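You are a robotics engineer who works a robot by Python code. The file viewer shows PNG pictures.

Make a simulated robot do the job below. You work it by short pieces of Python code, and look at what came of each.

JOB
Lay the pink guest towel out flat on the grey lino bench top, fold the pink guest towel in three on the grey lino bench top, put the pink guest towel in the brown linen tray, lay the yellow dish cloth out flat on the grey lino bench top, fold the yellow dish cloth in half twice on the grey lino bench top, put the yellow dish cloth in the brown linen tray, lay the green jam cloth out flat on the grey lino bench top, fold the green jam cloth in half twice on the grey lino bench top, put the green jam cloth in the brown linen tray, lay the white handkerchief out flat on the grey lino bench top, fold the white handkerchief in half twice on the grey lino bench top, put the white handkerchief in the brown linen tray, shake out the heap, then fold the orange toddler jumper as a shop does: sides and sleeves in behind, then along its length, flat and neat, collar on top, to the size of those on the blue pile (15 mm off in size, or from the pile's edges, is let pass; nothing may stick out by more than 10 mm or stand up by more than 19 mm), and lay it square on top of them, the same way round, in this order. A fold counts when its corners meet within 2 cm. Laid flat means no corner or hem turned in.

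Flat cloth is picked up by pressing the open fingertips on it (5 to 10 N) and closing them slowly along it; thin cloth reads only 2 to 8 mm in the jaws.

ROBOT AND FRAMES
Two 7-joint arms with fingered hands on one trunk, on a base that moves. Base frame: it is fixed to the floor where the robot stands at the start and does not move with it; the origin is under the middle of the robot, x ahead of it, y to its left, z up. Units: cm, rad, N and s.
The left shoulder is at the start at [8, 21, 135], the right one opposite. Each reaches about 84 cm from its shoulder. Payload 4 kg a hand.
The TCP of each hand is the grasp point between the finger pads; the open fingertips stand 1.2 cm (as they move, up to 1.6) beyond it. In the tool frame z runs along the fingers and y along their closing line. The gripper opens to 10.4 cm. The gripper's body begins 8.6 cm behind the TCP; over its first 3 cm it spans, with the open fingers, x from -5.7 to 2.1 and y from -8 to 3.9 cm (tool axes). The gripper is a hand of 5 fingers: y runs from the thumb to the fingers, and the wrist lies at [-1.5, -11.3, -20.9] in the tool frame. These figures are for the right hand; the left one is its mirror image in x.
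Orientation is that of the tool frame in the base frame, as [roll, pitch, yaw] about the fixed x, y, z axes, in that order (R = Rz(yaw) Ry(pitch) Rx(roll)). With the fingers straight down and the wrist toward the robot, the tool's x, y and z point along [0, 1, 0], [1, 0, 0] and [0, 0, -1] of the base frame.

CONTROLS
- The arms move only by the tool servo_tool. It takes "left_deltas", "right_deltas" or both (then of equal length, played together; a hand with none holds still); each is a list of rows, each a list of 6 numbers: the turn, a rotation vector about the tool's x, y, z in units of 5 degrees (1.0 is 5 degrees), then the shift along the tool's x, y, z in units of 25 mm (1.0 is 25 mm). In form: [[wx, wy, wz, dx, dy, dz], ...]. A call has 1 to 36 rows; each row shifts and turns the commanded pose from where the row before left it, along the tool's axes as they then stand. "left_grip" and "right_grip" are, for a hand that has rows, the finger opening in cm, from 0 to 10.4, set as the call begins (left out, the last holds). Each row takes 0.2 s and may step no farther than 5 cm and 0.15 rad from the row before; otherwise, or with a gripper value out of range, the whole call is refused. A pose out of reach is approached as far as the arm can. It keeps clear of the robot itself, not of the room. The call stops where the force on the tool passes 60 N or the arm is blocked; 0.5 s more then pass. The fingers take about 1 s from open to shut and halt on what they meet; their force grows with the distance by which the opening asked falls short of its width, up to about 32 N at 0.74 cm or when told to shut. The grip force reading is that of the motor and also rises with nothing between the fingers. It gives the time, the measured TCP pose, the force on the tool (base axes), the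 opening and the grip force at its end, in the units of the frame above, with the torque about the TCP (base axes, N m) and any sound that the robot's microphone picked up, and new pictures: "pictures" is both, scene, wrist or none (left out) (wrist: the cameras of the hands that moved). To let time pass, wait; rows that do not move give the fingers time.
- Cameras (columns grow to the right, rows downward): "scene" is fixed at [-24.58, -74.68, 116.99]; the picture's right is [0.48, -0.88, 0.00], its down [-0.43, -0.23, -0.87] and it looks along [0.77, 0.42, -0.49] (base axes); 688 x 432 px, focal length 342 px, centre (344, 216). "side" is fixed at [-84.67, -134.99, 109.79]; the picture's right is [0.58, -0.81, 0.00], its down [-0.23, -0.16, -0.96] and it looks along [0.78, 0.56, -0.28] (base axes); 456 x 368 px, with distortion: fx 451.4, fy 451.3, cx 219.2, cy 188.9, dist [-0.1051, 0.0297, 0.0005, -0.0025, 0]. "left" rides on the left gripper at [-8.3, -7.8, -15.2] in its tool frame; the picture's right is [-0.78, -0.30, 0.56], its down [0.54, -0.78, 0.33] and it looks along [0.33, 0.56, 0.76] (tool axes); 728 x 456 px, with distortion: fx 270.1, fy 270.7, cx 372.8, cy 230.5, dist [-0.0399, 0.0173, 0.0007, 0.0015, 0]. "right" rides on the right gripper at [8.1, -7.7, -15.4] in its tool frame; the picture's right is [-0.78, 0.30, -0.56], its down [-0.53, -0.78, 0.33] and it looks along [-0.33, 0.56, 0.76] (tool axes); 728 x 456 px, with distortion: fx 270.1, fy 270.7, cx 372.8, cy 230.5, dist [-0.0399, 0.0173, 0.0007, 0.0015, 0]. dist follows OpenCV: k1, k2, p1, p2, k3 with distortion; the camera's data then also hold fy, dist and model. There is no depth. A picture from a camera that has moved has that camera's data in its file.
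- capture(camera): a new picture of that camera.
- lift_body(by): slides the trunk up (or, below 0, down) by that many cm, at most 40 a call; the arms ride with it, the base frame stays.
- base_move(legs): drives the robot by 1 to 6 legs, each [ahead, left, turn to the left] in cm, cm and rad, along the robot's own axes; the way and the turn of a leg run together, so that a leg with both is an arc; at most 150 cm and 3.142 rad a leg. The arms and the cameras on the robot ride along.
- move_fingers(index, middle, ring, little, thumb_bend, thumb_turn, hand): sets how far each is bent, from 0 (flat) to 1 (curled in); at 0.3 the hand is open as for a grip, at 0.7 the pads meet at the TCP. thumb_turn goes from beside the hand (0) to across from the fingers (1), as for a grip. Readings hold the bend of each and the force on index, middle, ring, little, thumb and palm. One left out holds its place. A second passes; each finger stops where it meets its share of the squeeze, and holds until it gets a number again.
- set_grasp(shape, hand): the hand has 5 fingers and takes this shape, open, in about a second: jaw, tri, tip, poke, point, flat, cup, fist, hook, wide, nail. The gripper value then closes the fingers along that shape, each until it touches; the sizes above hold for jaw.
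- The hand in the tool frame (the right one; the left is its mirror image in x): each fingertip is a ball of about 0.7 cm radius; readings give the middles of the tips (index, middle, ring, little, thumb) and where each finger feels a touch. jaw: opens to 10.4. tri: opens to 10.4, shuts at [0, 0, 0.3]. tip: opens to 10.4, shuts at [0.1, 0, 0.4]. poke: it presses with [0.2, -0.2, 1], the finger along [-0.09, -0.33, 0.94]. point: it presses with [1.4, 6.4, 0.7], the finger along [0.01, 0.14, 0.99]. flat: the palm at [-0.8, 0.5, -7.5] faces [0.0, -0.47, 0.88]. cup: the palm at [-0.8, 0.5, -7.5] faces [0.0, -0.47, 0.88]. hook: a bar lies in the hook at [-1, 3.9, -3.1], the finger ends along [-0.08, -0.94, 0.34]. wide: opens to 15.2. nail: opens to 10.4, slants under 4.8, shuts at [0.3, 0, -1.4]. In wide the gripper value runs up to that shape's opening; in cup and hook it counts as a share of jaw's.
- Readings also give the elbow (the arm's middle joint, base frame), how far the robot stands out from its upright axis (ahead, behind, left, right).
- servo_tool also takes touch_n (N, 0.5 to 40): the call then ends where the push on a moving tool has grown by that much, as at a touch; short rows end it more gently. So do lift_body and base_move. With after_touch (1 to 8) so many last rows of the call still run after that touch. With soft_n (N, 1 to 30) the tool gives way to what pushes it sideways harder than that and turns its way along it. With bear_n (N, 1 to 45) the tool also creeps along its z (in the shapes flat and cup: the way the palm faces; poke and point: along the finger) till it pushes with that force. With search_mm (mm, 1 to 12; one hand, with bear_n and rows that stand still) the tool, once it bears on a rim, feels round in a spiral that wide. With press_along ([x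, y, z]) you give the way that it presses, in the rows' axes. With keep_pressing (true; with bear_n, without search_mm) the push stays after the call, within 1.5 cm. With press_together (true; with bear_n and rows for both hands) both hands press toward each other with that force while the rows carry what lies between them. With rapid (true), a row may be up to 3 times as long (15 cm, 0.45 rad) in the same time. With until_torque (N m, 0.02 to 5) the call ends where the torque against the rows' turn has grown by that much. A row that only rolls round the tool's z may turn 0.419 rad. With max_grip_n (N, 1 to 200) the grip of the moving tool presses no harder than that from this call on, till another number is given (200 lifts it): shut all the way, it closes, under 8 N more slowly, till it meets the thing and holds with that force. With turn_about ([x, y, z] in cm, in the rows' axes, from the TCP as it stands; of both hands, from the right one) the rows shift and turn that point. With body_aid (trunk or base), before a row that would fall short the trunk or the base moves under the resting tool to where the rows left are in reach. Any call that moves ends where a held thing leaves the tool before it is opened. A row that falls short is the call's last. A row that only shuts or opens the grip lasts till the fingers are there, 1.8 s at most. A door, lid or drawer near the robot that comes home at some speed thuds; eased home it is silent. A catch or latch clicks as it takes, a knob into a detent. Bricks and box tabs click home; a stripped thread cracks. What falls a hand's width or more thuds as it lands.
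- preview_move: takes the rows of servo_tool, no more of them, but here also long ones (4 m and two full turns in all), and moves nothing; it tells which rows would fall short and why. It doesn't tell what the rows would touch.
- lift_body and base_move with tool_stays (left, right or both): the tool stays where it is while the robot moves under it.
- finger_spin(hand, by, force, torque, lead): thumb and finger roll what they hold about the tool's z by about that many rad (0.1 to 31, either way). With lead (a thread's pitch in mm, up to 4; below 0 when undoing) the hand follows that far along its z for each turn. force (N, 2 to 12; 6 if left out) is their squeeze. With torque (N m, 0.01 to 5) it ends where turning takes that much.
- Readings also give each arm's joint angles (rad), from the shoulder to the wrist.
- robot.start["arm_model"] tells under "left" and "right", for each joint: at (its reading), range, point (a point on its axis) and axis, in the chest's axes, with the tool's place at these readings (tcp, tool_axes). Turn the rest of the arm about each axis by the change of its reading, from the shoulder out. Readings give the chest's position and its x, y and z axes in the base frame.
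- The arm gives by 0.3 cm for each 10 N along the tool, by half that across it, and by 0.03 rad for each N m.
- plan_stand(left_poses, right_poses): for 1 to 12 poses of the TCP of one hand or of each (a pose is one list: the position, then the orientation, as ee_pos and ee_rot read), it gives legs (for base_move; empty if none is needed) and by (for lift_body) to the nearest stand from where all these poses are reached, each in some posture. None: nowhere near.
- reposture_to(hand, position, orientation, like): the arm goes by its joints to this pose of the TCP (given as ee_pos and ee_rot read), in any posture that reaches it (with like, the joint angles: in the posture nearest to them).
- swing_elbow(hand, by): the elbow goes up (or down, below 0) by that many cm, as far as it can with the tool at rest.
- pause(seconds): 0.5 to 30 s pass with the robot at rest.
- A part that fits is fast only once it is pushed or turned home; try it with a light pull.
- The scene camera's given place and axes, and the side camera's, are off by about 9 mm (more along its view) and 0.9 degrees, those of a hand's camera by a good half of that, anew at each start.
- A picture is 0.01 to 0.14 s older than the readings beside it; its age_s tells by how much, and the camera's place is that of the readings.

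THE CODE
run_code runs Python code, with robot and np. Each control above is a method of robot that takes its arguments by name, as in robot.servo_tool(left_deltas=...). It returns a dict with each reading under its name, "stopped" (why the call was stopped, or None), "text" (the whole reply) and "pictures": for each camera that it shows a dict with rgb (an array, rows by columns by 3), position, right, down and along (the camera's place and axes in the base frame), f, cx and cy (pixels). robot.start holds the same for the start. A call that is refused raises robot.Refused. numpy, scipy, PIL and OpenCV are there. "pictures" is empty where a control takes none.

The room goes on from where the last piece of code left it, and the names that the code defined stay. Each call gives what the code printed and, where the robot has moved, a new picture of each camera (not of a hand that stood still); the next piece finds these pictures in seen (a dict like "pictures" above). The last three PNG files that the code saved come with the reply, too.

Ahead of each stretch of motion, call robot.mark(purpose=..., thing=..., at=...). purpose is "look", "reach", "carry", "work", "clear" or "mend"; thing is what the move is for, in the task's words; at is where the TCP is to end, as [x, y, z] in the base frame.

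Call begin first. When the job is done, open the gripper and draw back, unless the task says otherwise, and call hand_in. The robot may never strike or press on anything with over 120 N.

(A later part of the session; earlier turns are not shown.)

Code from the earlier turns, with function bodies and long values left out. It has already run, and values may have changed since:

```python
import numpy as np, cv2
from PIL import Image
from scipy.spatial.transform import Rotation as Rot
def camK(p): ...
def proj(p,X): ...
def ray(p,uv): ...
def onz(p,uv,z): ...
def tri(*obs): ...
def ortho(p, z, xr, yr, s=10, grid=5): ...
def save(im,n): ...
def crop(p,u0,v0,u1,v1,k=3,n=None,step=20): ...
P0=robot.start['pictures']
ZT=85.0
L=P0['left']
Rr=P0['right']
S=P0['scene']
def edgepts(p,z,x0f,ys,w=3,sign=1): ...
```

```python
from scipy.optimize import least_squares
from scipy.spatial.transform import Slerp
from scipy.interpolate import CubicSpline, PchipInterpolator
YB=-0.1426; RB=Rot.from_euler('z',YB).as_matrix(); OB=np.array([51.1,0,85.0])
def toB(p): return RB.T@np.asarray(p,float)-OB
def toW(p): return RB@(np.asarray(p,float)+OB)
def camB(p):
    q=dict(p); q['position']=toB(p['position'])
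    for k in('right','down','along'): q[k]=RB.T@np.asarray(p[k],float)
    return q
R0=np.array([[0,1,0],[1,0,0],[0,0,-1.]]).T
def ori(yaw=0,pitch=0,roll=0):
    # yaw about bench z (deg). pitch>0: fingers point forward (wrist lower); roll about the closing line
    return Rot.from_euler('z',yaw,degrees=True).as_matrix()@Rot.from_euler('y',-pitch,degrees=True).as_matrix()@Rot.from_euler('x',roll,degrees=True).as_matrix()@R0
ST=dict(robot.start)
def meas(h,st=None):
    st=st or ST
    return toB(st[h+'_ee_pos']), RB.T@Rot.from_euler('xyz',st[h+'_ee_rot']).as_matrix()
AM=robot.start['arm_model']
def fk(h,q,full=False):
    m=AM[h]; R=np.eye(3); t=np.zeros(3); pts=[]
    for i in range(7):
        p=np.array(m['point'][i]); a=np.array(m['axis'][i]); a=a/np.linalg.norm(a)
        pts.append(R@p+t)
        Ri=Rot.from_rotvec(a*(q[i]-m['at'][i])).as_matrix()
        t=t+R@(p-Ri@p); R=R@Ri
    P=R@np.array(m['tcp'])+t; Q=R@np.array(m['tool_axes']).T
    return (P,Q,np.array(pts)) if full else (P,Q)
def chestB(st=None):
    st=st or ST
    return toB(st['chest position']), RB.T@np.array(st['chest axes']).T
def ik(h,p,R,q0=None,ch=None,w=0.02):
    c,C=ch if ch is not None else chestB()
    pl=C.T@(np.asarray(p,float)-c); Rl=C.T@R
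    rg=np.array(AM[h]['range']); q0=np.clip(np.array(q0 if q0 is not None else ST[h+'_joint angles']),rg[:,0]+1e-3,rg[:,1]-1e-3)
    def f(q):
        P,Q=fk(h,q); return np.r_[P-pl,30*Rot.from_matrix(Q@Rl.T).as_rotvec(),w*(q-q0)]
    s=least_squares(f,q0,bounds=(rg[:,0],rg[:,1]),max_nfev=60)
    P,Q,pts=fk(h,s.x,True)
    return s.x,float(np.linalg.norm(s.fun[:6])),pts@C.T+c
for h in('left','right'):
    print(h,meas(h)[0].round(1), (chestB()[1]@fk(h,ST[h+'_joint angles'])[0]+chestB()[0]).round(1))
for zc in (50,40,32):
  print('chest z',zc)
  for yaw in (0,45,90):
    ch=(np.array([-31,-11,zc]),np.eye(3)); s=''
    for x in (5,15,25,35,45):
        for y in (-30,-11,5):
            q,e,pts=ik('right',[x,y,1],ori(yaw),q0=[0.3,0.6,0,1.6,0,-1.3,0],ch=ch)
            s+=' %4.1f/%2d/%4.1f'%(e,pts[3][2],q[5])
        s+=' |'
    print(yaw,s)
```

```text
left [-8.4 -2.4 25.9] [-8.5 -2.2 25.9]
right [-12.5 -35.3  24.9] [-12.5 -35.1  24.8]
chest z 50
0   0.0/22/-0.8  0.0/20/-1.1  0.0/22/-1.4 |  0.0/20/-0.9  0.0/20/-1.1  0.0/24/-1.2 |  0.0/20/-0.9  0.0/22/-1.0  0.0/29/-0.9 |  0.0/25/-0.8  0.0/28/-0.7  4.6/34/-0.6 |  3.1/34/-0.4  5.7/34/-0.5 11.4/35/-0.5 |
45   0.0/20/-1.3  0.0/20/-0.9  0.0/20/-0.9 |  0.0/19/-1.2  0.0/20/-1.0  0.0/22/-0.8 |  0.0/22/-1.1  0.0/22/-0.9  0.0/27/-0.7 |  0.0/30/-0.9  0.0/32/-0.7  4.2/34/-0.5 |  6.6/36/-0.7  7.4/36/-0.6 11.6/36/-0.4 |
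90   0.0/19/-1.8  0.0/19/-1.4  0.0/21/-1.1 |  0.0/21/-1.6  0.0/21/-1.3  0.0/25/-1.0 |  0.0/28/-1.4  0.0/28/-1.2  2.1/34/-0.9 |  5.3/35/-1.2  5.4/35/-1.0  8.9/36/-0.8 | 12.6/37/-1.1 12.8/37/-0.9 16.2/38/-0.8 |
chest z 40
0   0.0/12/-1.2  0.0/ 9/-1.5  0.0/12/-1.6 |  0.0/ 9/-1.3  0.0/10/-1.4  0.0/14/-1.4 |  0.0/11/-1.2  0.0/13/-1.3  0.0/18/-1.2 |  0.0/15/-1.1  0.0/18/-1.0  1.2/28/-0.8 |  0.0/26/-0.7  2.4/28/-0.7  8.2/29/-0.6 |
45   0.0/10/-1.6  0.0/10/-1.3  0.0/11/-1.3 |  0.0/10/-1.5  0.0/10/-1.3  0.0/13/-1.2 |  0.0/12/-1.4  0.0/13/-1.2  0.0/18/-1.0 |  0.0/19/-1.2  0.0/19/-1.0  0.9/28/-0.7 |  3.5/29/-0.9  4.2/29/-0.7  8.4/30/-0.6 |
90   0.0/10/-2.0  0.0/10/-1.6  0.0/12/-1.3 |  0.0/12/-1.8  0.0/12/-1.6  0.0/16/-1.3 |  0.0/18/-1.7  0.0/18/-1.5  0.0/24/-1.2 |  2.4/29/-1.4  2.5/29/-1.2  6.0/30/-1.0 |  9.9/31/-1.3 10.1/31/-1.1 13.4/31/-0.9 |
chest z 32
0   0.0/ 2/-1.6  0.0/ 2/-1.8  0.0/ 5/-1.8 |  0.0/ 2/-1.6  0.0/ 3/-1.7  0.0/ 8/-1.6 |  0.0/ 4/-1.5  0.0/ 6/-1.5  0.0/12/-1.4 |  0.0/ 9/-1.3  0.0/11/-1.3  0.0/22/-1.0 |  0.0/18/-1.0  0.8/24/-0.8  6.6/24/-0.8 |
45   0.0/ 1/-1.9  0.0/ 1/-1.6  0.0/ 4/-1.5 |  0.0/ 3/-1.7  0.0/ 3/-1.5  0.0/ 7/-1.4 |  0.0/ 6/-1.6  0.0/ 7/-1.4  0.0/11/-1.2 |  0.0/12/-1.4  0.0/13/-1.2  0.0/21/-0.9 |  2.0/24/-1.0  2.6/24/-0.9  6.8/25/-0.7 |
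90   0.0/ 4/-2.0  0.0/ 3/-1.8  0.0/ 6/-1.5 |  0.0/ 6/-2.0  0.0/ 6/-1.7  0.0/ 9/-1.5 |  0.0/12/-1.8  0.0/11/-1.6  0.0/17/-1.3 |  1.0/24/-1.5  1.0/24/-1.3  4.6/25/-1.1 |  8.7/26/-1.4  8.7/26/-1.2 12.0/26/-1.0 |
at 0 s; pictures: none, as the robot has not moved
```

```python
PIC={}
LOG=[]
def upd(r):
    global ST
    ST={**ST,**{k:v for k,v in r.items() if k!='pictures'}}
    for k,p in r.get('pictures',{}).items():
        q=camB(p); q['name']=k
        if k in('left','right'): q['tcp']=meas(k); q['tips']=np.array(ST[k+'_fingertips'])
        PIC[k]=q; LOG.append(q)
    return r
def ypr(R):
    e=Rot.from_matrix(R@R0.T).as_euler('xyz',degrees=True); return np.array([e[2],-e[1],e[0]])
def show(hs=('left','right')):
    for h in hs:
        p,R=meas(h); print(h,'p',p.round(2),'ypr',ypr(R).round(1),'F',(RB.T@np.array(ST[h+'_wrist_force'])).round(1),'gap',ST[h+'_finger_gap'],'gf',ST[h+'_grasp_force'],'ff',ST[h+'_finger forces'],'elb',toB(ST[h+'_elbow']).round(0))
    if ST.get('stopped'): print('STOPPED',ST['stopped'])
def snap(*cams):
    for c in cams or ('scene','left','right'): upd(robot.capture(camera=c))
def mark(purpose,thing,at): robot.mark(purpose=purpose,thing=thing,at=[float(v) for v in toW(at).round(1)])
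def cmdpose(h):
    p,R=meas(h); F=RB.T@np.array(ST[h+'_wrist_force'])
    if np.linalg.norm(F)>2.5:
        f=R.T@F; p=p-R@(f*np.array([.015,.015,.03]))
    return p,R
def plan(paths,step=4.0,rstep=0.13,ease=True,starts=None):
    # paths: hand -> list of (p,R) ; equal-length lists are synchronised waypoint by waypoint
    W={}
    for h,w in paths.items():
        s=(starts or {}).get(h) or cmdpose(h); L=[s]
        for p,R in w: L.append((np.array(p,float) if p is not None else L[-1][0],R if R is not None else L[-1][1]))
        W[h]=L
    cost={h:np.array([max(np.linalg.norm(b[0]-a[0])/step,Rot.from_matrix(a[1].T@b[1]).magnitude()/rstep,1e-3) for a,b in zip(L,L[1:])]) for h,L in W.items()}
    if len(set(len(c) for c in cost.values()))==1:
        m=np.max(list(cost.values()),0); cost={h:m for h in cost}
    T=max(c.sum() for c in cost.values())
    n=max(1,int(np.ceil(T+(1.2 if ease else 0)-1e-6)))
    while True:
        v=np.ones(n)
        if ease and n>=3: v[0]=0.5; v[-1]=0.4
        if ease and n>=6: v[0]=0.4; v[1]=0.85; v[-1]=0.3; v[-2]=0.75
        u=np.r_[0,np.cumsum(v)]/v.sum(); out={}; ok=True
        for h,L in W.items():
            s=np.r_[0,np.cumsum(cost[h])]; s/=s[-1]; uu=np.clip(u,0,1)
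            PP=np.array([a[0] for a in L])
            P=PchipInterpolator(s,PP)(uu) if len(L)>2 else PP[0]+uu[:,None]*(PP[1]-PP[0])
            Q=Slerp(s,Rot.from_matrix(np.array([a[1] for a in L])))(uu).as_matrix()
            out[h]=list(zip(P,Q))
            for a,b in zip(out[h],out[h][1:]):
                if np.linalg.norm(b[0]-a[0])>min(4.9,step*1.25) or Rot.from_matrix(a[1].T@b[1]).magnitude()>0.148: ok=False
        if ok: return out
        n+=1
def rows(ps):
    return [[float(x) for x in np.r_[Rot.from_matrix(a[1].T@b[1]).as_rotvec()/np.radians(5),a[1].T@(b[0]-a[0])/2.5]] for a,b in zip(ps,ps[1:])]
def go(left=None,right=None,lg=None,rg=None,step=4.0,rstep=0.13,ease=True,hold=0,pics='none',preview=False,**kw):
    paths={h:w for h,w in(('left',left),('right',right)) if w is not None}
    pl=plan(paths,step,rstep,ease); rr={h:rows(ps)+[[0.]*6]*hold for h,ps in pl.items()}
    n=len(next(iter(rr.values())))
    if preview:
        print(n,'rows',robot.preview_move(**{h+'_deltas':r[:36] for h,r in rr.items()})['text']); return
    for i in range(0,n,36):
        a={h+'_deltas':r[i:i+36] for h,r in rr.items()}
        if i==0:
            if lg is not None: a['left_grip']=lg
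            if rg is not None: a['right_grip']=rg
        if pics!='none' and i+36>=n: a['pictures']=pics
        r=upd(robot.servo_tool(**a,**kw))
        if r['stopped']: print('stopped:',r['stopped']); break
    for h in paths:
        e=np.linalg.norm(meas(h)[0]-pl[h][-1][0])
        if e>0.6 and not r['stopped'] and 'bear_n' not in kw: print('!!',h,'off by',round(e,2),'|',[l for l in r['text'].split('\n') if ':' not in l or 'short' in l])
    return r
def top(k,xr=(-3,58),yr=(-45,50),z=0.2,s=14,n=None,grid=5):
    p=PIC[k] if isinstance(k,str) else k
    im=ortho(p,z,xr,yr,s,grid)
    if n: save(im,n)
    return im
P0B={k:camB(p) for k,p in P0.items()}
tgt=toW([-30.5,-10,0]); d=Rot.from_euler('z',-YB/2).apply([tgt[0]+0.08,tgt[1]-0.44,0]); print(tgt,d)
mark('reach','pink guest towel',[12,-18,26])
r=upd(robot.base_move(legs=[[float(d[0]),float(d[1]),YB-0.002]]))
print(r['text']); show(); print(chestB())
```

```text
[ 18.96973464 -12.82611273  85.        ] [ 19.94640629 -11.87531106   0.        ]
time_s: 2.2
left_ee_pos: [59.57, -27.79, 110.77]
left_ee_rot: [-3.138, -0.002, 1.429]
left_wrist_force: [0.2, 0.2, 0.0]
left_moment: [0.02, -0.02, 0.03]
left_finger_gap: 10.36
left_grasp_force: 0.0
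left_shape: jaw
left_bend: [0.3, 0.3, 0.3, 0.3, 0.3, 0.97]
left_finger forces: [0.0, 0.0, 0.1, 0.0, 0.0, 0.1]
left_fingertips: [[-0.58, 5.78, 0.29], [1.02, 5.96, 0.45], [2.85, 6.06, -0.03], [4.27, 5.67, -1.94], [-0.01, -5.87, 0.23]]
left_joint angles: [-0.908, 0.618, 0.023, 1.728, -0.522, -1.859, 0.609]
left_elbow: [38.13, -7.38, 109.43]
right_ee_pos: [46.48, -58.32, 109.85]
right_ee_rot: [3.141, -0.001, 1.425]
right_wrist_force: [-0.6, -0.5, -0.1]
right_moment: [-0.01, -0.01, 0.02]
right_finger_gap: 10.36
right_grasp_force: 0.0
right_shape: jaw
right_bend: [0.3, 0.3, 0.3, 0.3, 0.3, 0.97]
right_finger forces: [0.1, 0.0, 0.0, 0.1, 0.0, 0.0]
right_fingertips: [[0.58, 5.77, 0.32], [-1.08, 5.82, 0.38], [-2.85, 5.91, -0.01], [-4.29, 5.69, -1.84], [0.02, -5.81, 0.23]]
right_joint angles: [0.949, 0.335, 0.042, 2.136, 0.574, -2.012, -0.618]
right_elbow: [27.89, -42.54, 105.92]
trunk travel left (down, up): [-72.5, 11.5]
robot x, y, heading: [19.19, -13.6, -0.145]
stands out: [49.6, 27.0, 29.9, 46.9]
chest position: [19.52, -13.62, 135.15]
chest axes: [[0.9896, -0.1436, -0.0015], [0.1436, 0.9896, 0.0012], [0.0013, -0.0014, 1.0]]
left p [ 11.81 -19.04  25.77] ypr [ 0.  -0.2  0.1] F [0.2 0.2 0. ] gap 10.36 gf 0.0 ff [0.0, 0.0, 0.1, 0.0, 0.0, 0.1] elb [-12.  -2.  24.]
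right p [  3.2  -51.12  24.85] ypr [-0.2  0.   0.1] F [-0.5 -0.6 -0.1] gap 10.36 gf 0.0 ff [0.1, 0.0, 0.0, 0.1, 0.0, 0.0] elb [-17. -38.  21.]
(array([-29.84249488, -10.70762701,  50.15      ]), array([[ 0.99996343,  0.00150325,  0.00148577],
       [-0.00150325,  0.99996343, -0.00120104],
       [-0.0015    ,  0.0012    ,  1.        ]]))
at 2 s; pictures: scene, right, left, side
```

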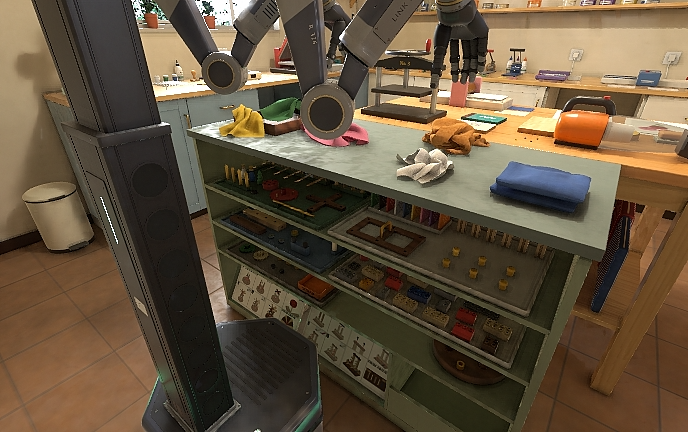

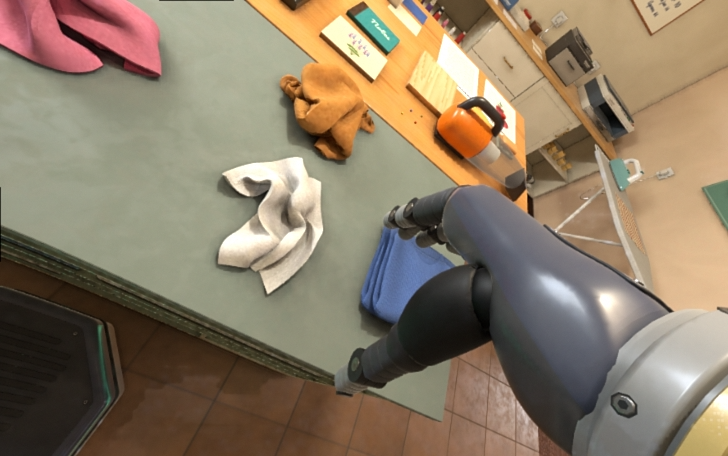

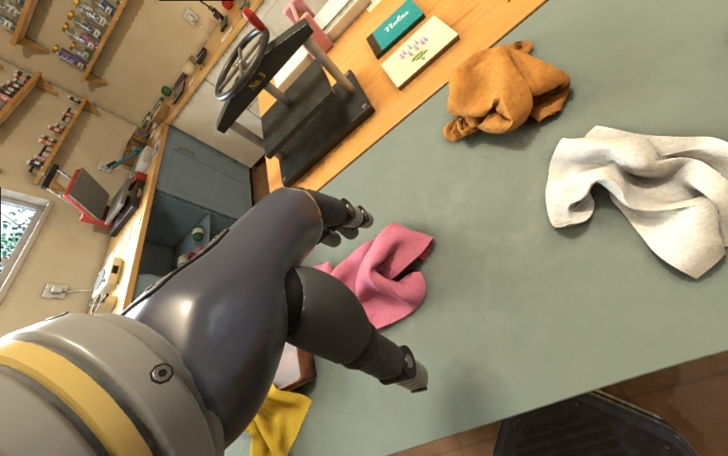

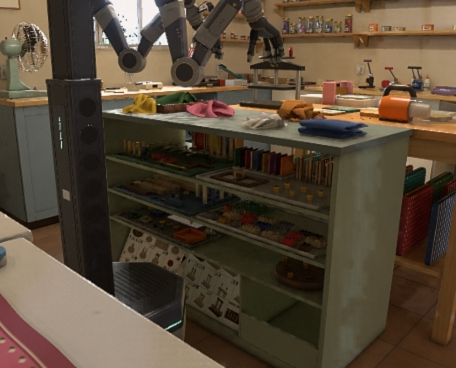

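```python
snap('left','right'); A1=dict(PIC)
mark('reach','pink guest towel',[17,14,17])
upd(robot.lift_body(by=-6))
go(left=[([17,16,17],ori(-30))],right=[([17,-24,17],ori(30))],lg=6,rg=6)
show(); snap('left','right'); A2=dict(PIC)
top('left',(5,50),(-30,25),z=1,s=20,n='a.png'); top('right',(5,50),(-30,25),z=1,s=20,n='b.png')
```

```text
left p [17.05 15.93 16.79] ypr [-30.1   0.1  -0.3] F [ 0.5  0.2 -1.5] gap 5.85 gf 0.1 ff [0.0, 0.0, 0.0, 0.1, 0.0, 0.0] elb [-9.  9. 17.]
right p [ 16.89 -24.07  16.88] ypr [29.8 -0.2  0. ] F [-0.  -0.5  0.2] gap 5.86 gf 0.0 ff [0.0, 0.0, 0.0, 0.0, 0.0, 0.1] elb [-12. -35.  16.]
at 7 s; pictures: scene, right, left, side, a.png, b.png
```

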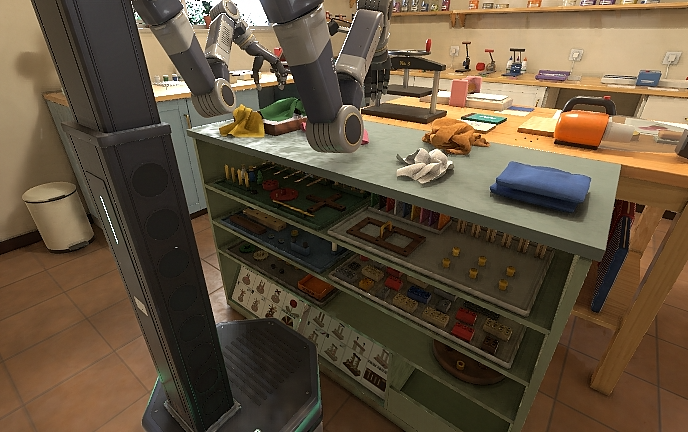

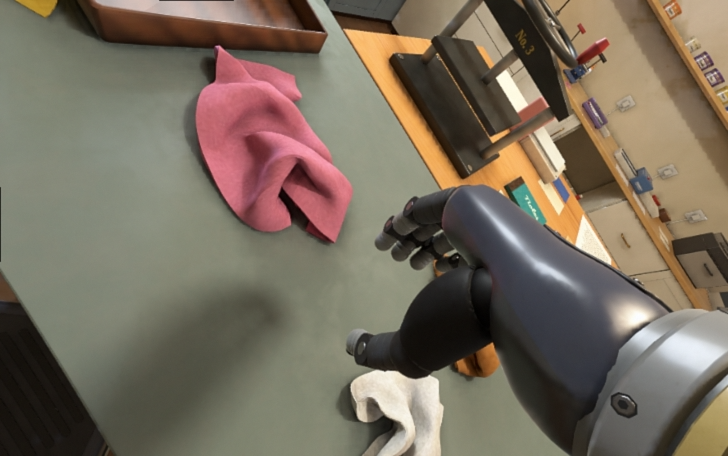

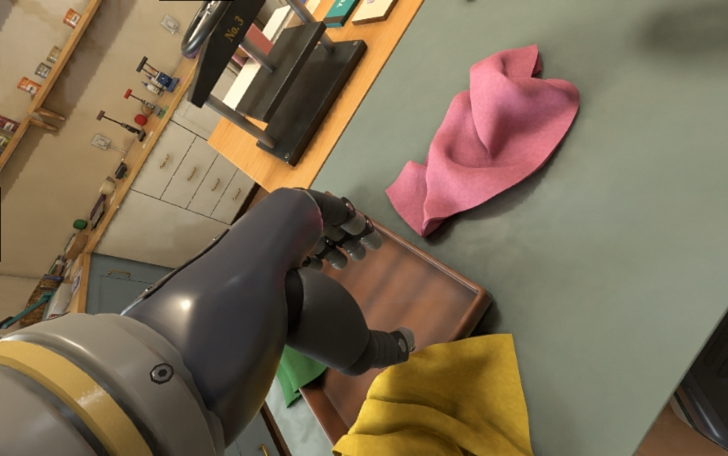

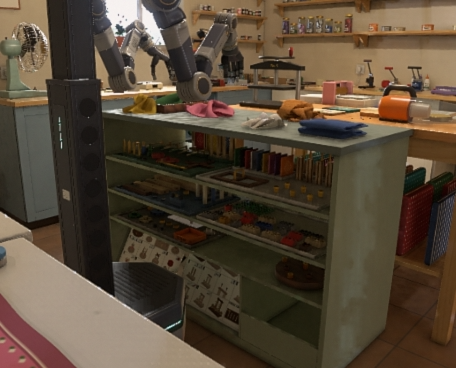

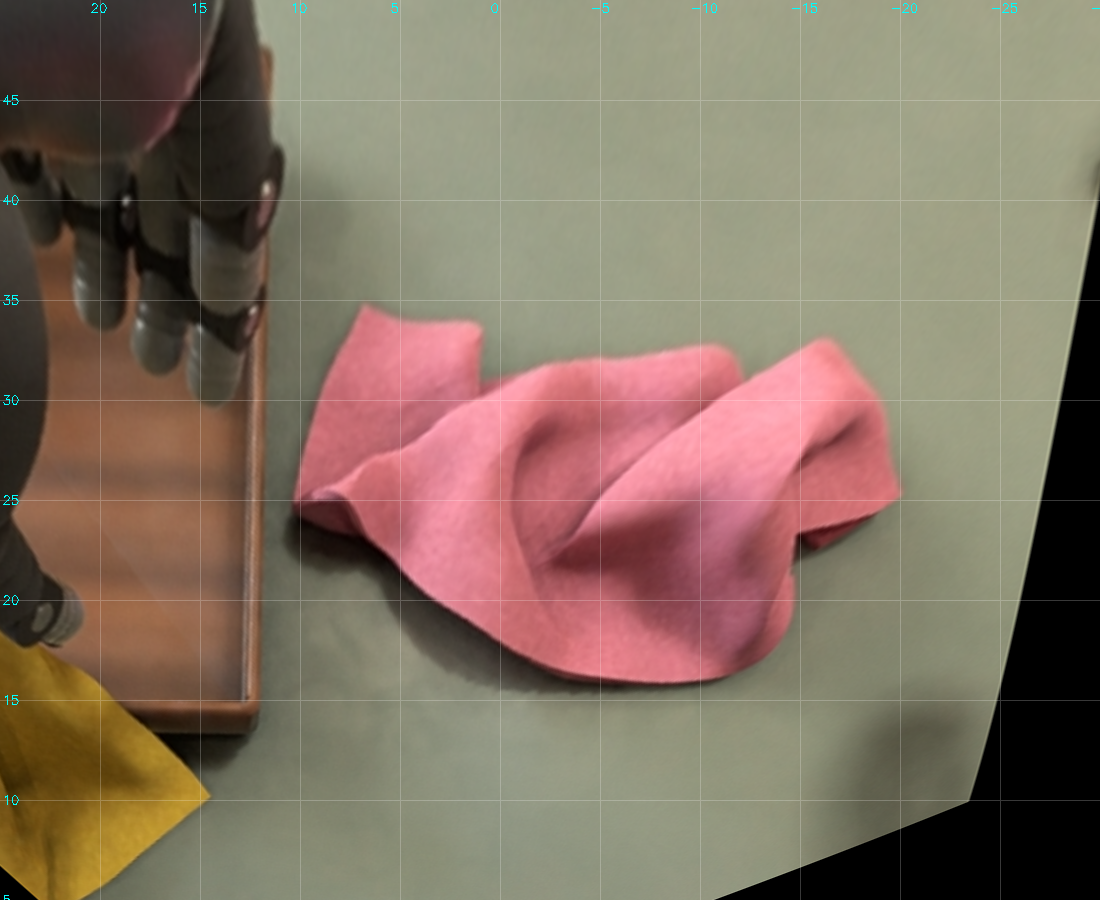

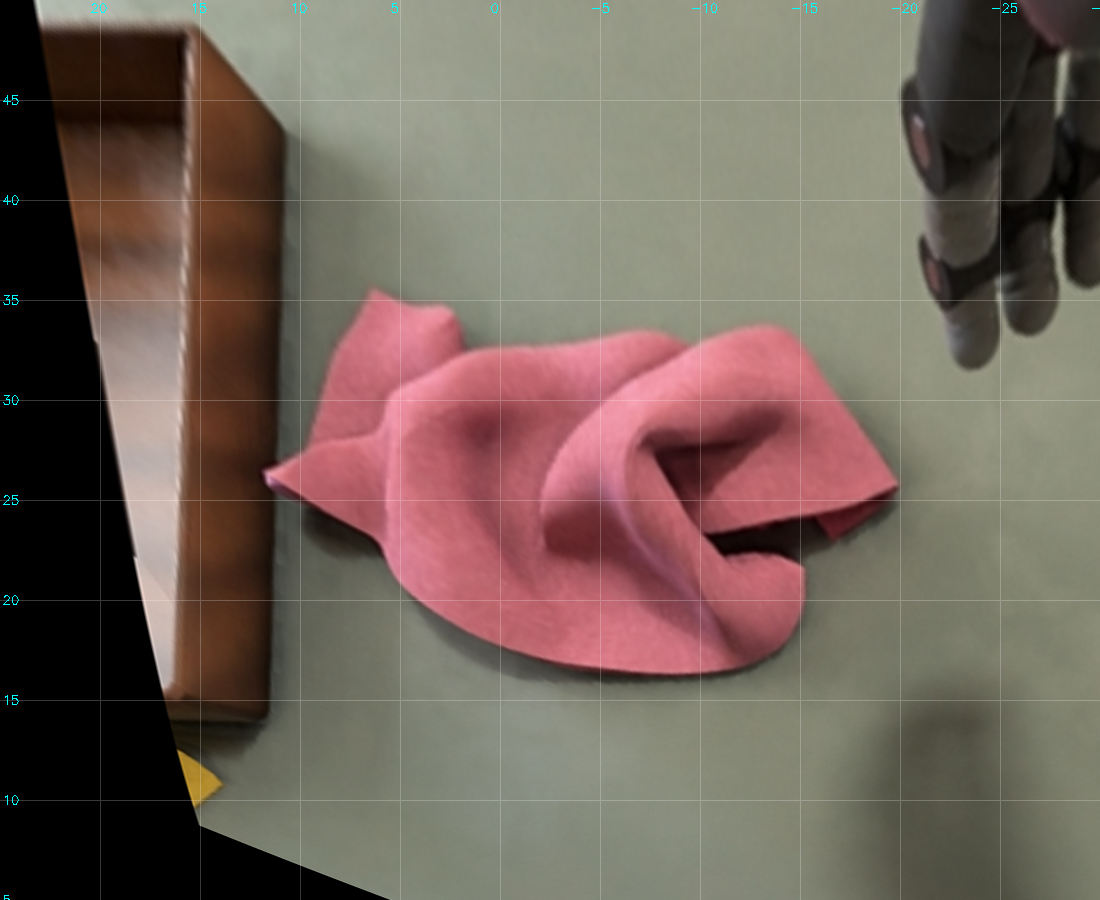

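```python
def enh(im,g=0.75): return (255*(im/255.)**g).astype(np.uint8)
save(enh(crop(A2['right'],180,35,370,255,5,step=10)),'a.png'); save(enh(crop(A2['left'],375,35,595,250,5,step=10)),'b.png'); save(enh(crop(A1['right'],0,0,180,95,7,step=10)),'c.png')
```

```text
at 7 s; pictures: a.png, b.png, c.png
```

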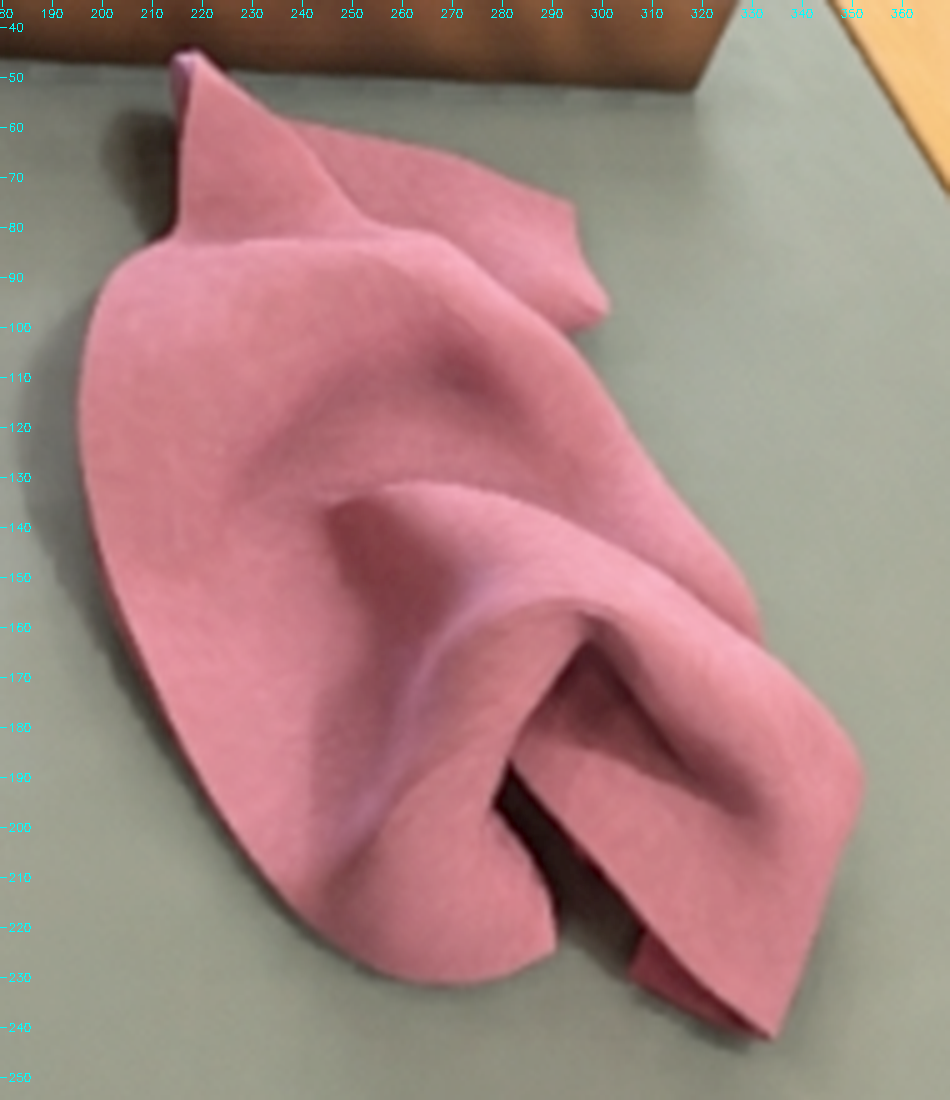

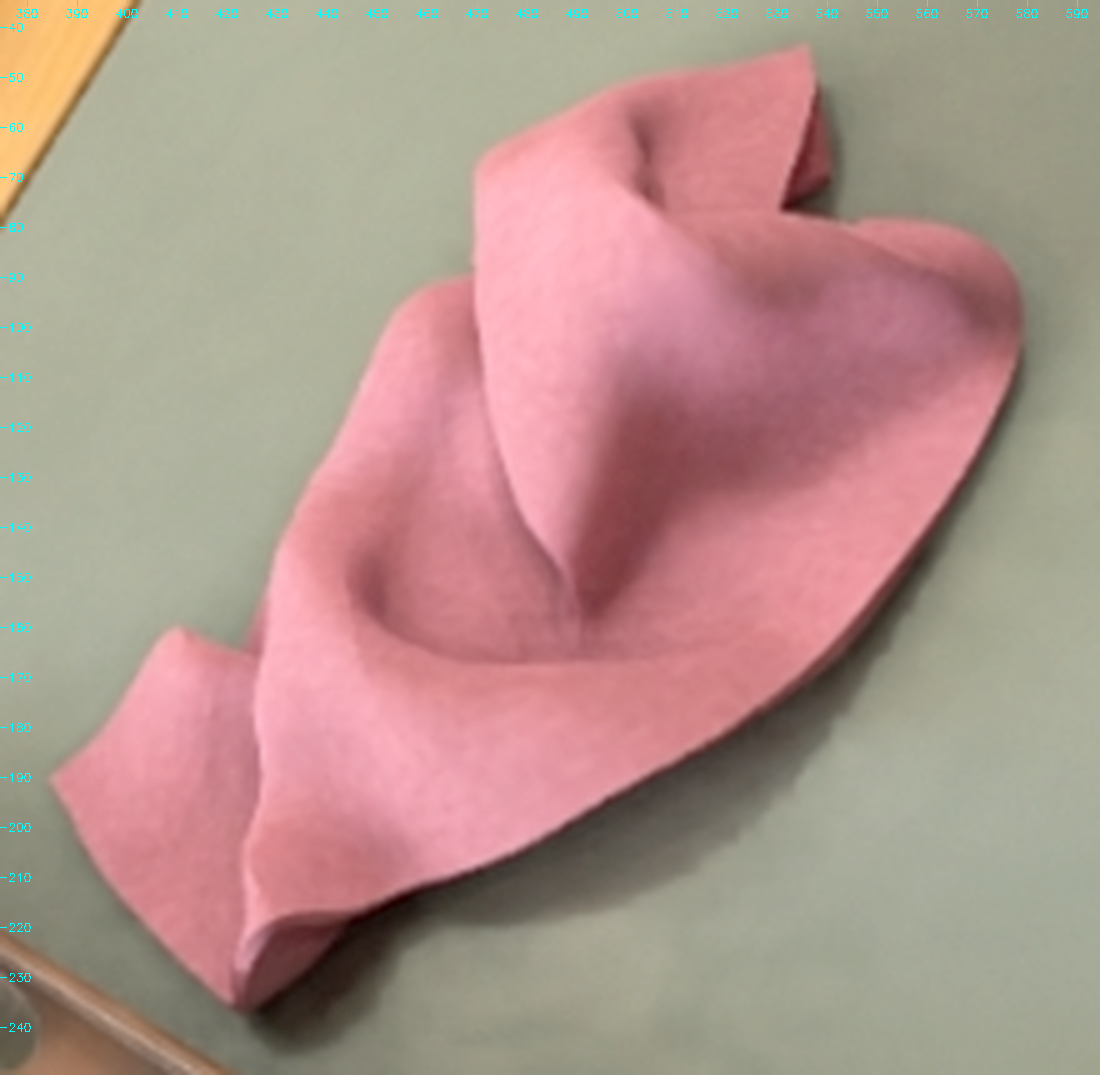

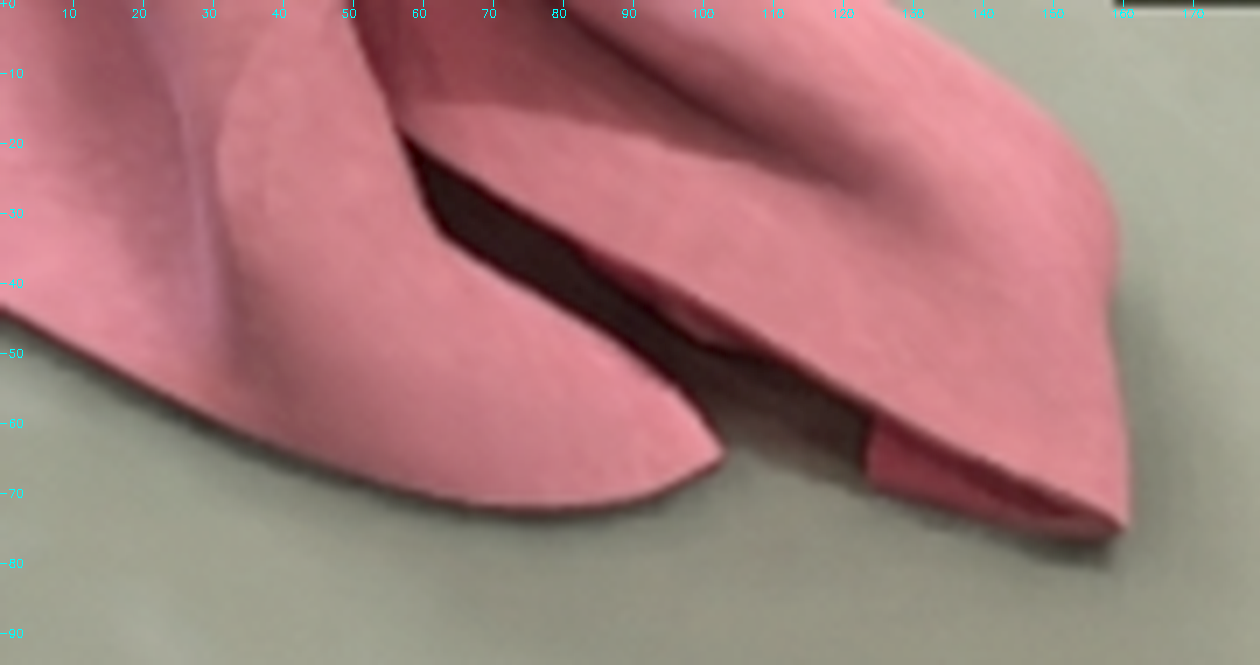

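```python
sift=cv2.SIFT_create(contrastThreshold=0.02)
for k in P0B: P0B[k]['name']=k
def handmask(k):
    m=np.full((456,728),255,np.uint8)
    poly=np.array([(365,185),(490,170),(620,250),(728,300),(728,456),(540,456),(485,365),(400,400),(325,410),(325,330),(365,280)])
    if k=='left': poly=np.stack([760-poly[:,0],poly[:,1]],1); poly[poly[:,0]<40,0]=0
    if k in('left','right'): cv2.fillPoly(m,[poly.astype(np.int32)],0)
    return m
def feats(p):
    if 'kp' not in p:
        g=cv2.cvtColor(p['rgb'],cv2.COLOR_RGB2GRAY)
        kp,de=sift.detectAndCompute(g,handmask(p['name']) if p['name'] in('left','right') else None)
        p['kp']=np.array([k.pt for k in kp])-0.25; p['de']=de
    return p['kp'],p['de']
def norm_pts(p,uv):
    K,d,R,c=camK(p)
    n=cv2.undistortPointsIter(np.asarray(uv,float)[:,None],K,d,None,None,(3,30,1e-9))[:,0]
    v=np.c_[n,np.ones(len(n))]; return v/np.linalg.norm(v,axis=1,keepdims=True)
def epi(R1,c1,v1,R2,c2,v2):
    a=v1@R1; b=v2@R2; t=c2-c1; t=t/np.linalg.norm(t)
    n1=np.cross(t,a); n2=np.cross(t,b)
    return np.sum(n1*b,1)/np.sqrt((n1**2).sum(1)+(n2**2).sum(1))
def match(p,q,thr=0.03):
    k1,d1=feats(p);k2,d2=feats(q)
    m=[a for a,b in cv2.BFMatcher().knnMatch(d1,d2,k=2) if a.distance<0.72*b.distance]
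    if len(m)<8: return None
    v1=norm_pts(p,k1[[a.queryIdx for a in m]]); v2=norm_pts(q,k2[[a.trainIdx for a in m]])
    _,_,R1,c1=camK(p);_,_,R2,c2=camK(q)
    if np.linalg.norm(c1-c2)<3: return None
    e=epi(R1,c1,v1,R2,c2,v2); ok=abs(e)<thr
    return (p,q,v1[ok],v2[ok]) if ok.sum()>=8 else None
CAL={k:np.zeros(6) for k in('left','right','scene','side')}
def corr(p,x):
    R=np.array(p.get('R_raw',[p['right'],p['down'],p['along']])); c=np.array(p.get('c_raw',p['position']))
    U,_,Vt=np.linalg.svd(R); R=U@Vt
    return Rot.from_rotvec(x[:3]).as_matrix()@R, c+R.T@x[3:]
def applycal(p):
    p.setdefault('R_raw',np.array([p['right'],p['down'],p['along']])); p.setdefault('c_raw',np.array(p['position']))
    R,c=corr(p,CAL[p['name']]); p['right'],p['down'],p['along']=R; p['position']=c; return p
def calib(views,MM=None):
    MM=MM if MM is not None else [m for i,p in enumerate(views) for q in views[i+1:] for m in [match(p,q)] if m]
    names=list(CAL)
    def f(x):
        X=dict(zip(names,x.reshape(-1,6))); o=[]
        for p,q,v1,v2 in MM:
            e=epi(*corr(p,X[p['name']]),v1,*corr(q,X[q['name']]),v2)*270/0.5
            o.append(np.sign(e)*np.sqrt(np.log1p(e*e))*min(1,np.sqrt(40/len(e))))
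        for k in names:
            s=1 if k in('left','right') else 1.8
            o.append(X[k]/(s*np.array([.005]*3+[.3]*3)))
        return np.concatenate(o)
    x0=np.concatenate([CAL[k] for k in names]); s=least_squares(f,x0,x_scale=np.tile([.005]*3+[.3]*3,4))
    sd=np.sqrt(np.diag(np.linalg.inv(s.jac.T@s.jac))).reshape(-1,6)
    print(len(MM),'pairs',sum(len(m[2]) for m in MM),'pts; median before/after',np.median(abs(f(x0))).round(2),np.median(abs(s.fun)).round(2))
    for k,x,d in zip(names,s.x.reshape(-1,6),sd):
        CAL[k]=x; print(k,np.degrees(x[:3]).round(2),x[3:].round(2),'sd',np.degrees(d[:3]).round(2),d[3:].round(2))
    return MM
VIEWS=[P0B[k] for k in P0B]+[A1['left'],A1['right'],A2['left'],A2['right']]
MM=calib(VIEWS)
print([(p['name'],q['name'],len(a)) for p,q,a,b in MM])
for p in VIEWS+LOG: applycal(p)
_upd0=upd
def upd(r):
    _upd0(r)
    for k in r.get('pictures',{}): applycal(PIC[k])
    return r
print('B',tri((A2['left'],(384.5,190)),(A2['right'],(294,75))))
print('A',tri((A2['left'],(546,79)),(A2['right'],(290.5,224)),(A1['right'],(103,64.5))))
print('A',tri((A2['right'],(290.5,224)),(A1['right'],(103,64.5))))
print('C',tri((A2['left'],(540.5,71)),(A2['right'],(305.5,230)),(A1['right'],(123.5,68))))
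print('fold',tri((A2['left'],(536,43.5)),(A2['right'],(334.5,242)),(A1['right'],(160.5,75))))
print('yellow',tri((A2['left'],(512,334)),(A2['right'],(51,17))))
```

```text
13 pairs 568 pts; median before/after 0.79 0.4
left [ 0.25  0.06 -0.73] [-0.25 -0.33 -0.07] sd [0.07 0.06 0.07] [0.14 0.16 0.18]
right [-0.42  0.24 -0.25] [-0.35  0.14  0.08] sd [0.06 0.07 0.05] [0.15 0.12 0.19]
scene [-0.26  0.1   0.1 ] [-0.03 -0.16 -0.12] sd [0.33 0.38 0.38] [0.49 0.48 0.51]
side [ 0.52 -0.16 -0.08] [0.03 0.18 0.08] sd [0.3  0.31 0.39] [0.48 0.47 0.53]
[('scene', 'side', 51), ('right', 'left', 35), ('right', 'left', 32), ('right', 'right', 137), ('right', 'right', 61), ('left', 'left', 87), ('left', 'left', 12), ('left', 'right', 20), ('left', 'right', 46), ('left', 'left', 16), ('left', 'right', 34), ('right', 'right', 19), ('left', 'right', 18)]
B (array([35.20251208,  6.77102547,  1.00690333]), [0.06, 0.06])
A (array([ 21.39357713, -14.61653995,   0.88666892]), [0.09, 0.13, 0.13])
A (array([ 21.13009695, -14.85487812,   1.41368292]), [0.02, 0.02])
C (array([ 22.80710937, -16.03030943,   0.72102371]), [0.19, 0.22, 0.22])
fold (array([ 24.969307  , -19.43063235,   1.56690349]), [0.14, 0.13, 0.08])
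yellow (array([10.71389852, 14.72071947,  0.66093495]), [0.29, 0.29])
at 7 s; pictures: none, as the robot has not moved
```

```python
print(ST['left_fingertips'],ST['right_fingertips'],ST['right_bend'])
def chk(h,p,R):
    q,e,pts=ik(h,p,R); print(h,np.round(p,1),ypr(R).round(0),'err %.1f'%e,'elbow',pts[3].round(0),'q',q.round(2))
for y in (-30,-45,-60,-75): chk('left',[33.4,5.5,1.8],ori(y))
for y in (60,75,90): chk('right',[20,-13.3,1.8],ori(y))
go(left=[([33.4,5.5,8],ori(-55)),([33.4,5.5,2],None)],right=[([20,-13.3,8],ori(75)),([20,-13.3,2],None)],preview=True)
print(tri((A2['left'],(490,296)),(A2['right'],(77,-10))))
top(A1['left'],(-3,58),(-55,35),z=0.8,s=14,n='a.png');
```

```text
[[-0.63, 3.75, 0.38], [1.11, 3.76, 0.4], [2.74, 3.83, -0.01], [4.1, 3.99, -1.32], [0.01, -3.84, 0.33]] [[0.63, 3.76, 0.37], [-1.02, 3.71, 0.38], [-2.81, 3.85, 0.05], [-4.15, 4.03, -1.19], [0.02, -3.77, 0.32]] [0.47, 0.47, 0.47, 0.47, 0.49, 1.0]
left [33.4  5.5  1.8] [-30.  -0.   0.] err 0.0 elbow [-5.  7. 19.] q [-0.15  0.68  0.38  0.97  0.2  -1.13 -0.78]
left [33.4  5.5  1.8] [-45.  -0.   0.] err 0.0 elbow [-3.  8. 21.] q [-0.08  0.76  0.38  0.84  0.3  -1.23 -1.09]
left [33.4  5.5  1.8] [-60.  -0.   0.] err 0.0 elbow [-0.  9. 23.] q [-0.01  0.88  0.37  0.64  0.35 -1.31 -1.37]
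left [33.4  5.5  1.8] [-75.  -0.   0.] err 0.0 elbow [ 3. 11. 27.] q [ 0.05  1.04  0.37  0.34  0.33 -1.35 -1.63]
right [ 20.  -13.3   1.8] [60. -0.  0.] err 0.0 elbow [-12. -34.  16.] q [ 0.14  0.42 -0.48  1.36  0.62 -1.24 -0.74]
right [ 20.  -13.3   1.8] [75. -0.  0.] err 0.0 elbow [ -9. -34.  17.] q [ 0.12  0.51 -0.45  1.24  0.76 -1.35 -1.03]
right [ 20.  -13.3   1.8] [90. -0.  0.] err 0.0 elbow [ -7. -34.  18.] q [ 0.1   0.61 -0.46  1.1   0.87 -1.46 -1.28]
9 rows every row is in reach
left fingertips at the last pose, as now bent (base frame): [[85.5, -10.1, 86.7], [87.0, -9.3, 86.7], [88.5, -8.7, 87.1], [89.9, -8.2, 88.3], [82.6, -3.1, 86.8]]
right fingertips at the last pose, as now bent (base frame): [[69.4, -19.3, 86.7], [71.0, -20.0, 86.7], [72.5, -20.5, 87.1], [74.0, -20.9, 88.3], [67.1, -26.5, 86.8]]
(array([12.98970939, 12.59976421,  5.49720408]), [0.14, 0.14])
at 7 s; pictures: scene, side, a.png
```

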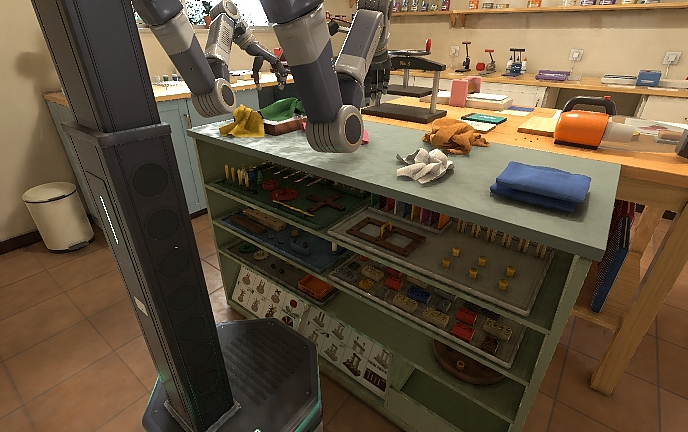

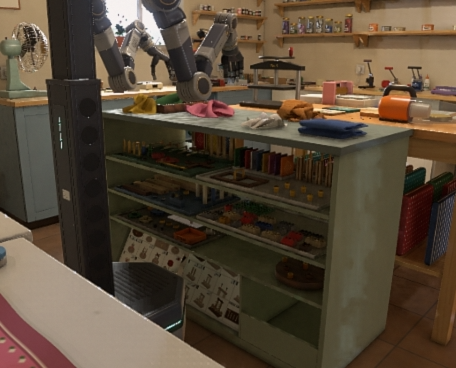

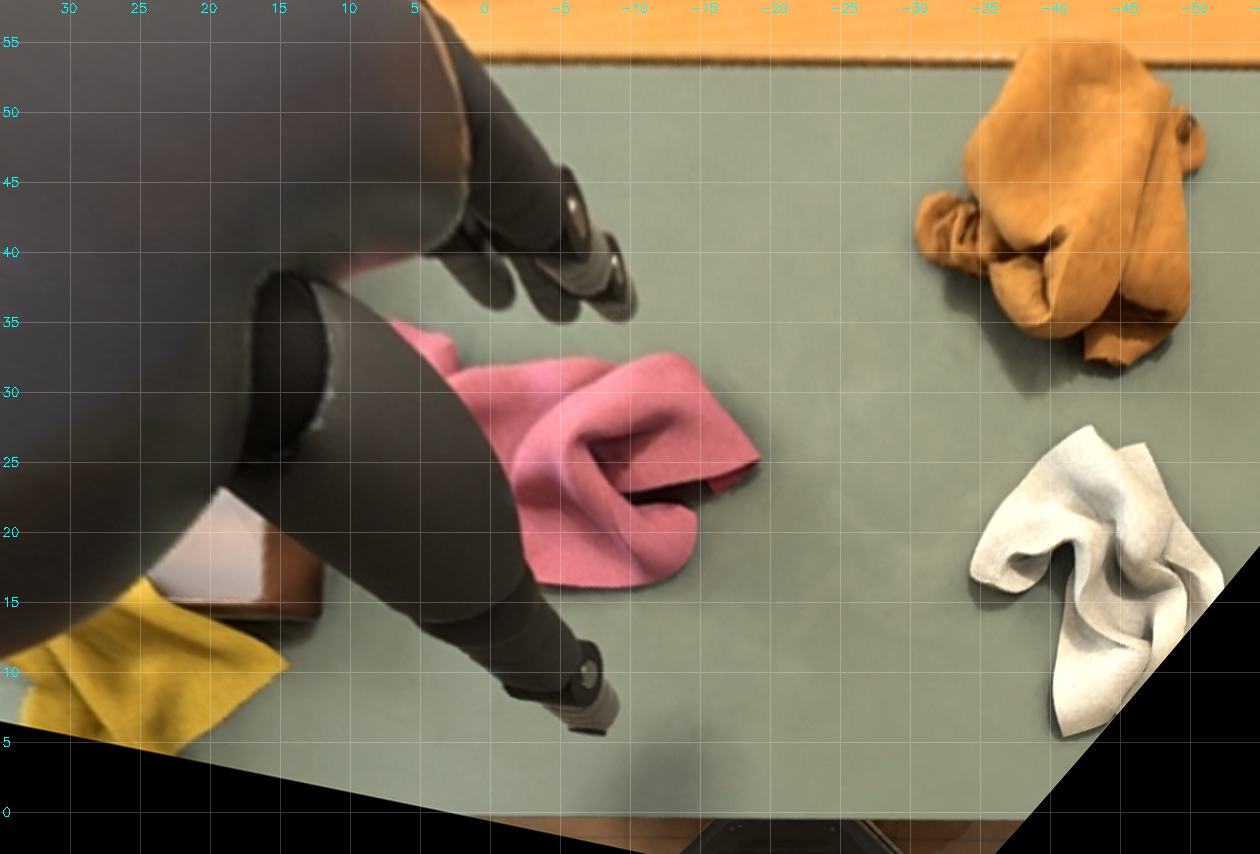

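```python
mark('reach','pink guest towel',[32.3,5.8,2])
upd(robot.set_grasp(shape='tri',hand='left')); upd(robot.set_grasp(shape='tri',hand='right'))
print(ST['left_fingertips'],ST['right_fingertips'],ST['right_bend'])
go(left=[([30,7,12],ori(-52)),([32.3,5.8,5],ori(-55))],right=[([19,-15,12],ori(56)),([19.6,-12.6,5],ori(60))],lg=3.5,rg=3.5)
show(); print(ST['left_fingertips'],ST['right_fingertips'],ST['right_bend'])
snap('left','right')
def tipsB(h):
    p,R=meas(h); return p+np.array(ST[h+'_fingertips'])@R.T
def topm(k,xr,yr,z=0.8,s=20,hs=('left','right'),n=None,pts=()):
    im=top(k,xr,yr,z,s)
    for h in hs:
        for i,t in enumerate(tipsB(h)):
            cv2.circle(im,(int((yr[1]-t[1])*s),int((xr[1]-t[0])*s)),int(.7*s),(0,255,0) if i<4 else (255,255,0),1)
    for t in pts: cv2.drawMarker(im,(int((yr[1]-t[1])*s),int((xr[1]-t[0])*s)),(255,0,0),0,10,1)
    if n: save(im,n)
    return im
save(np.hstack([topm('left',(22,44),(-5,17),s=28),topm('right',(9,31),(-24,-2),s=28)]),'a.png')
```

```text
[[-0.86, 5.93, 0.28], [0.92, 5.87, 0.4], [2.53, -0.78, -5.54], [3.62, -0.87, -6.09], [-0.01, -5.88, 0.19]] [[0.96, 5.78, 0.31], [-0.91, 5.79, 0.38], [-2.53, -0.71, -5.42], [-3.69, -0.81, -5.66], [0.04, -5.92, 0.24]] [0.3, 0.31, 0.94, 0.93, 0.33, 0.97]
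left p [32.17  5.79  5.03] ypr [-54.7  -0.3   0.3] F [ 0.1 -0.2 -0.1] gap 3.57 gf 0.1 ff [0.0, 0.0, 0.1, 0.0, 0.0, 0.0] elb [-2.  9. 21.]
right p [ 19.48 -12.3    5.03] ypr [60.4  0.3  0.2] F [-0.2 -0.6  0.2] gap 3.17 gf 0.1 ff [0.0, 0.0, 0.0, 0.0, 0.0, 0.1] elb [-11. -34.  16.]
[[-0.88, 2.34, 0.46], [0.93, 2.39, 0.3], [2.47, -0.71, -5.5], [3.69, -0.76, -6.3], [0.01, -2.55, 0.32]] [[0.81, 2.52, 0.38], [-0.88, 2.38, 0.34], [-2.55, -0.68, -5.45], [-3.73, -0.72, -6.21], [-0.07, -2.43, 0.21]] [0.56, 0.57, 0.95, 0.96, 0.58, 1.0]
at 11 s; pictures: scene, right, left, side, a.png
```

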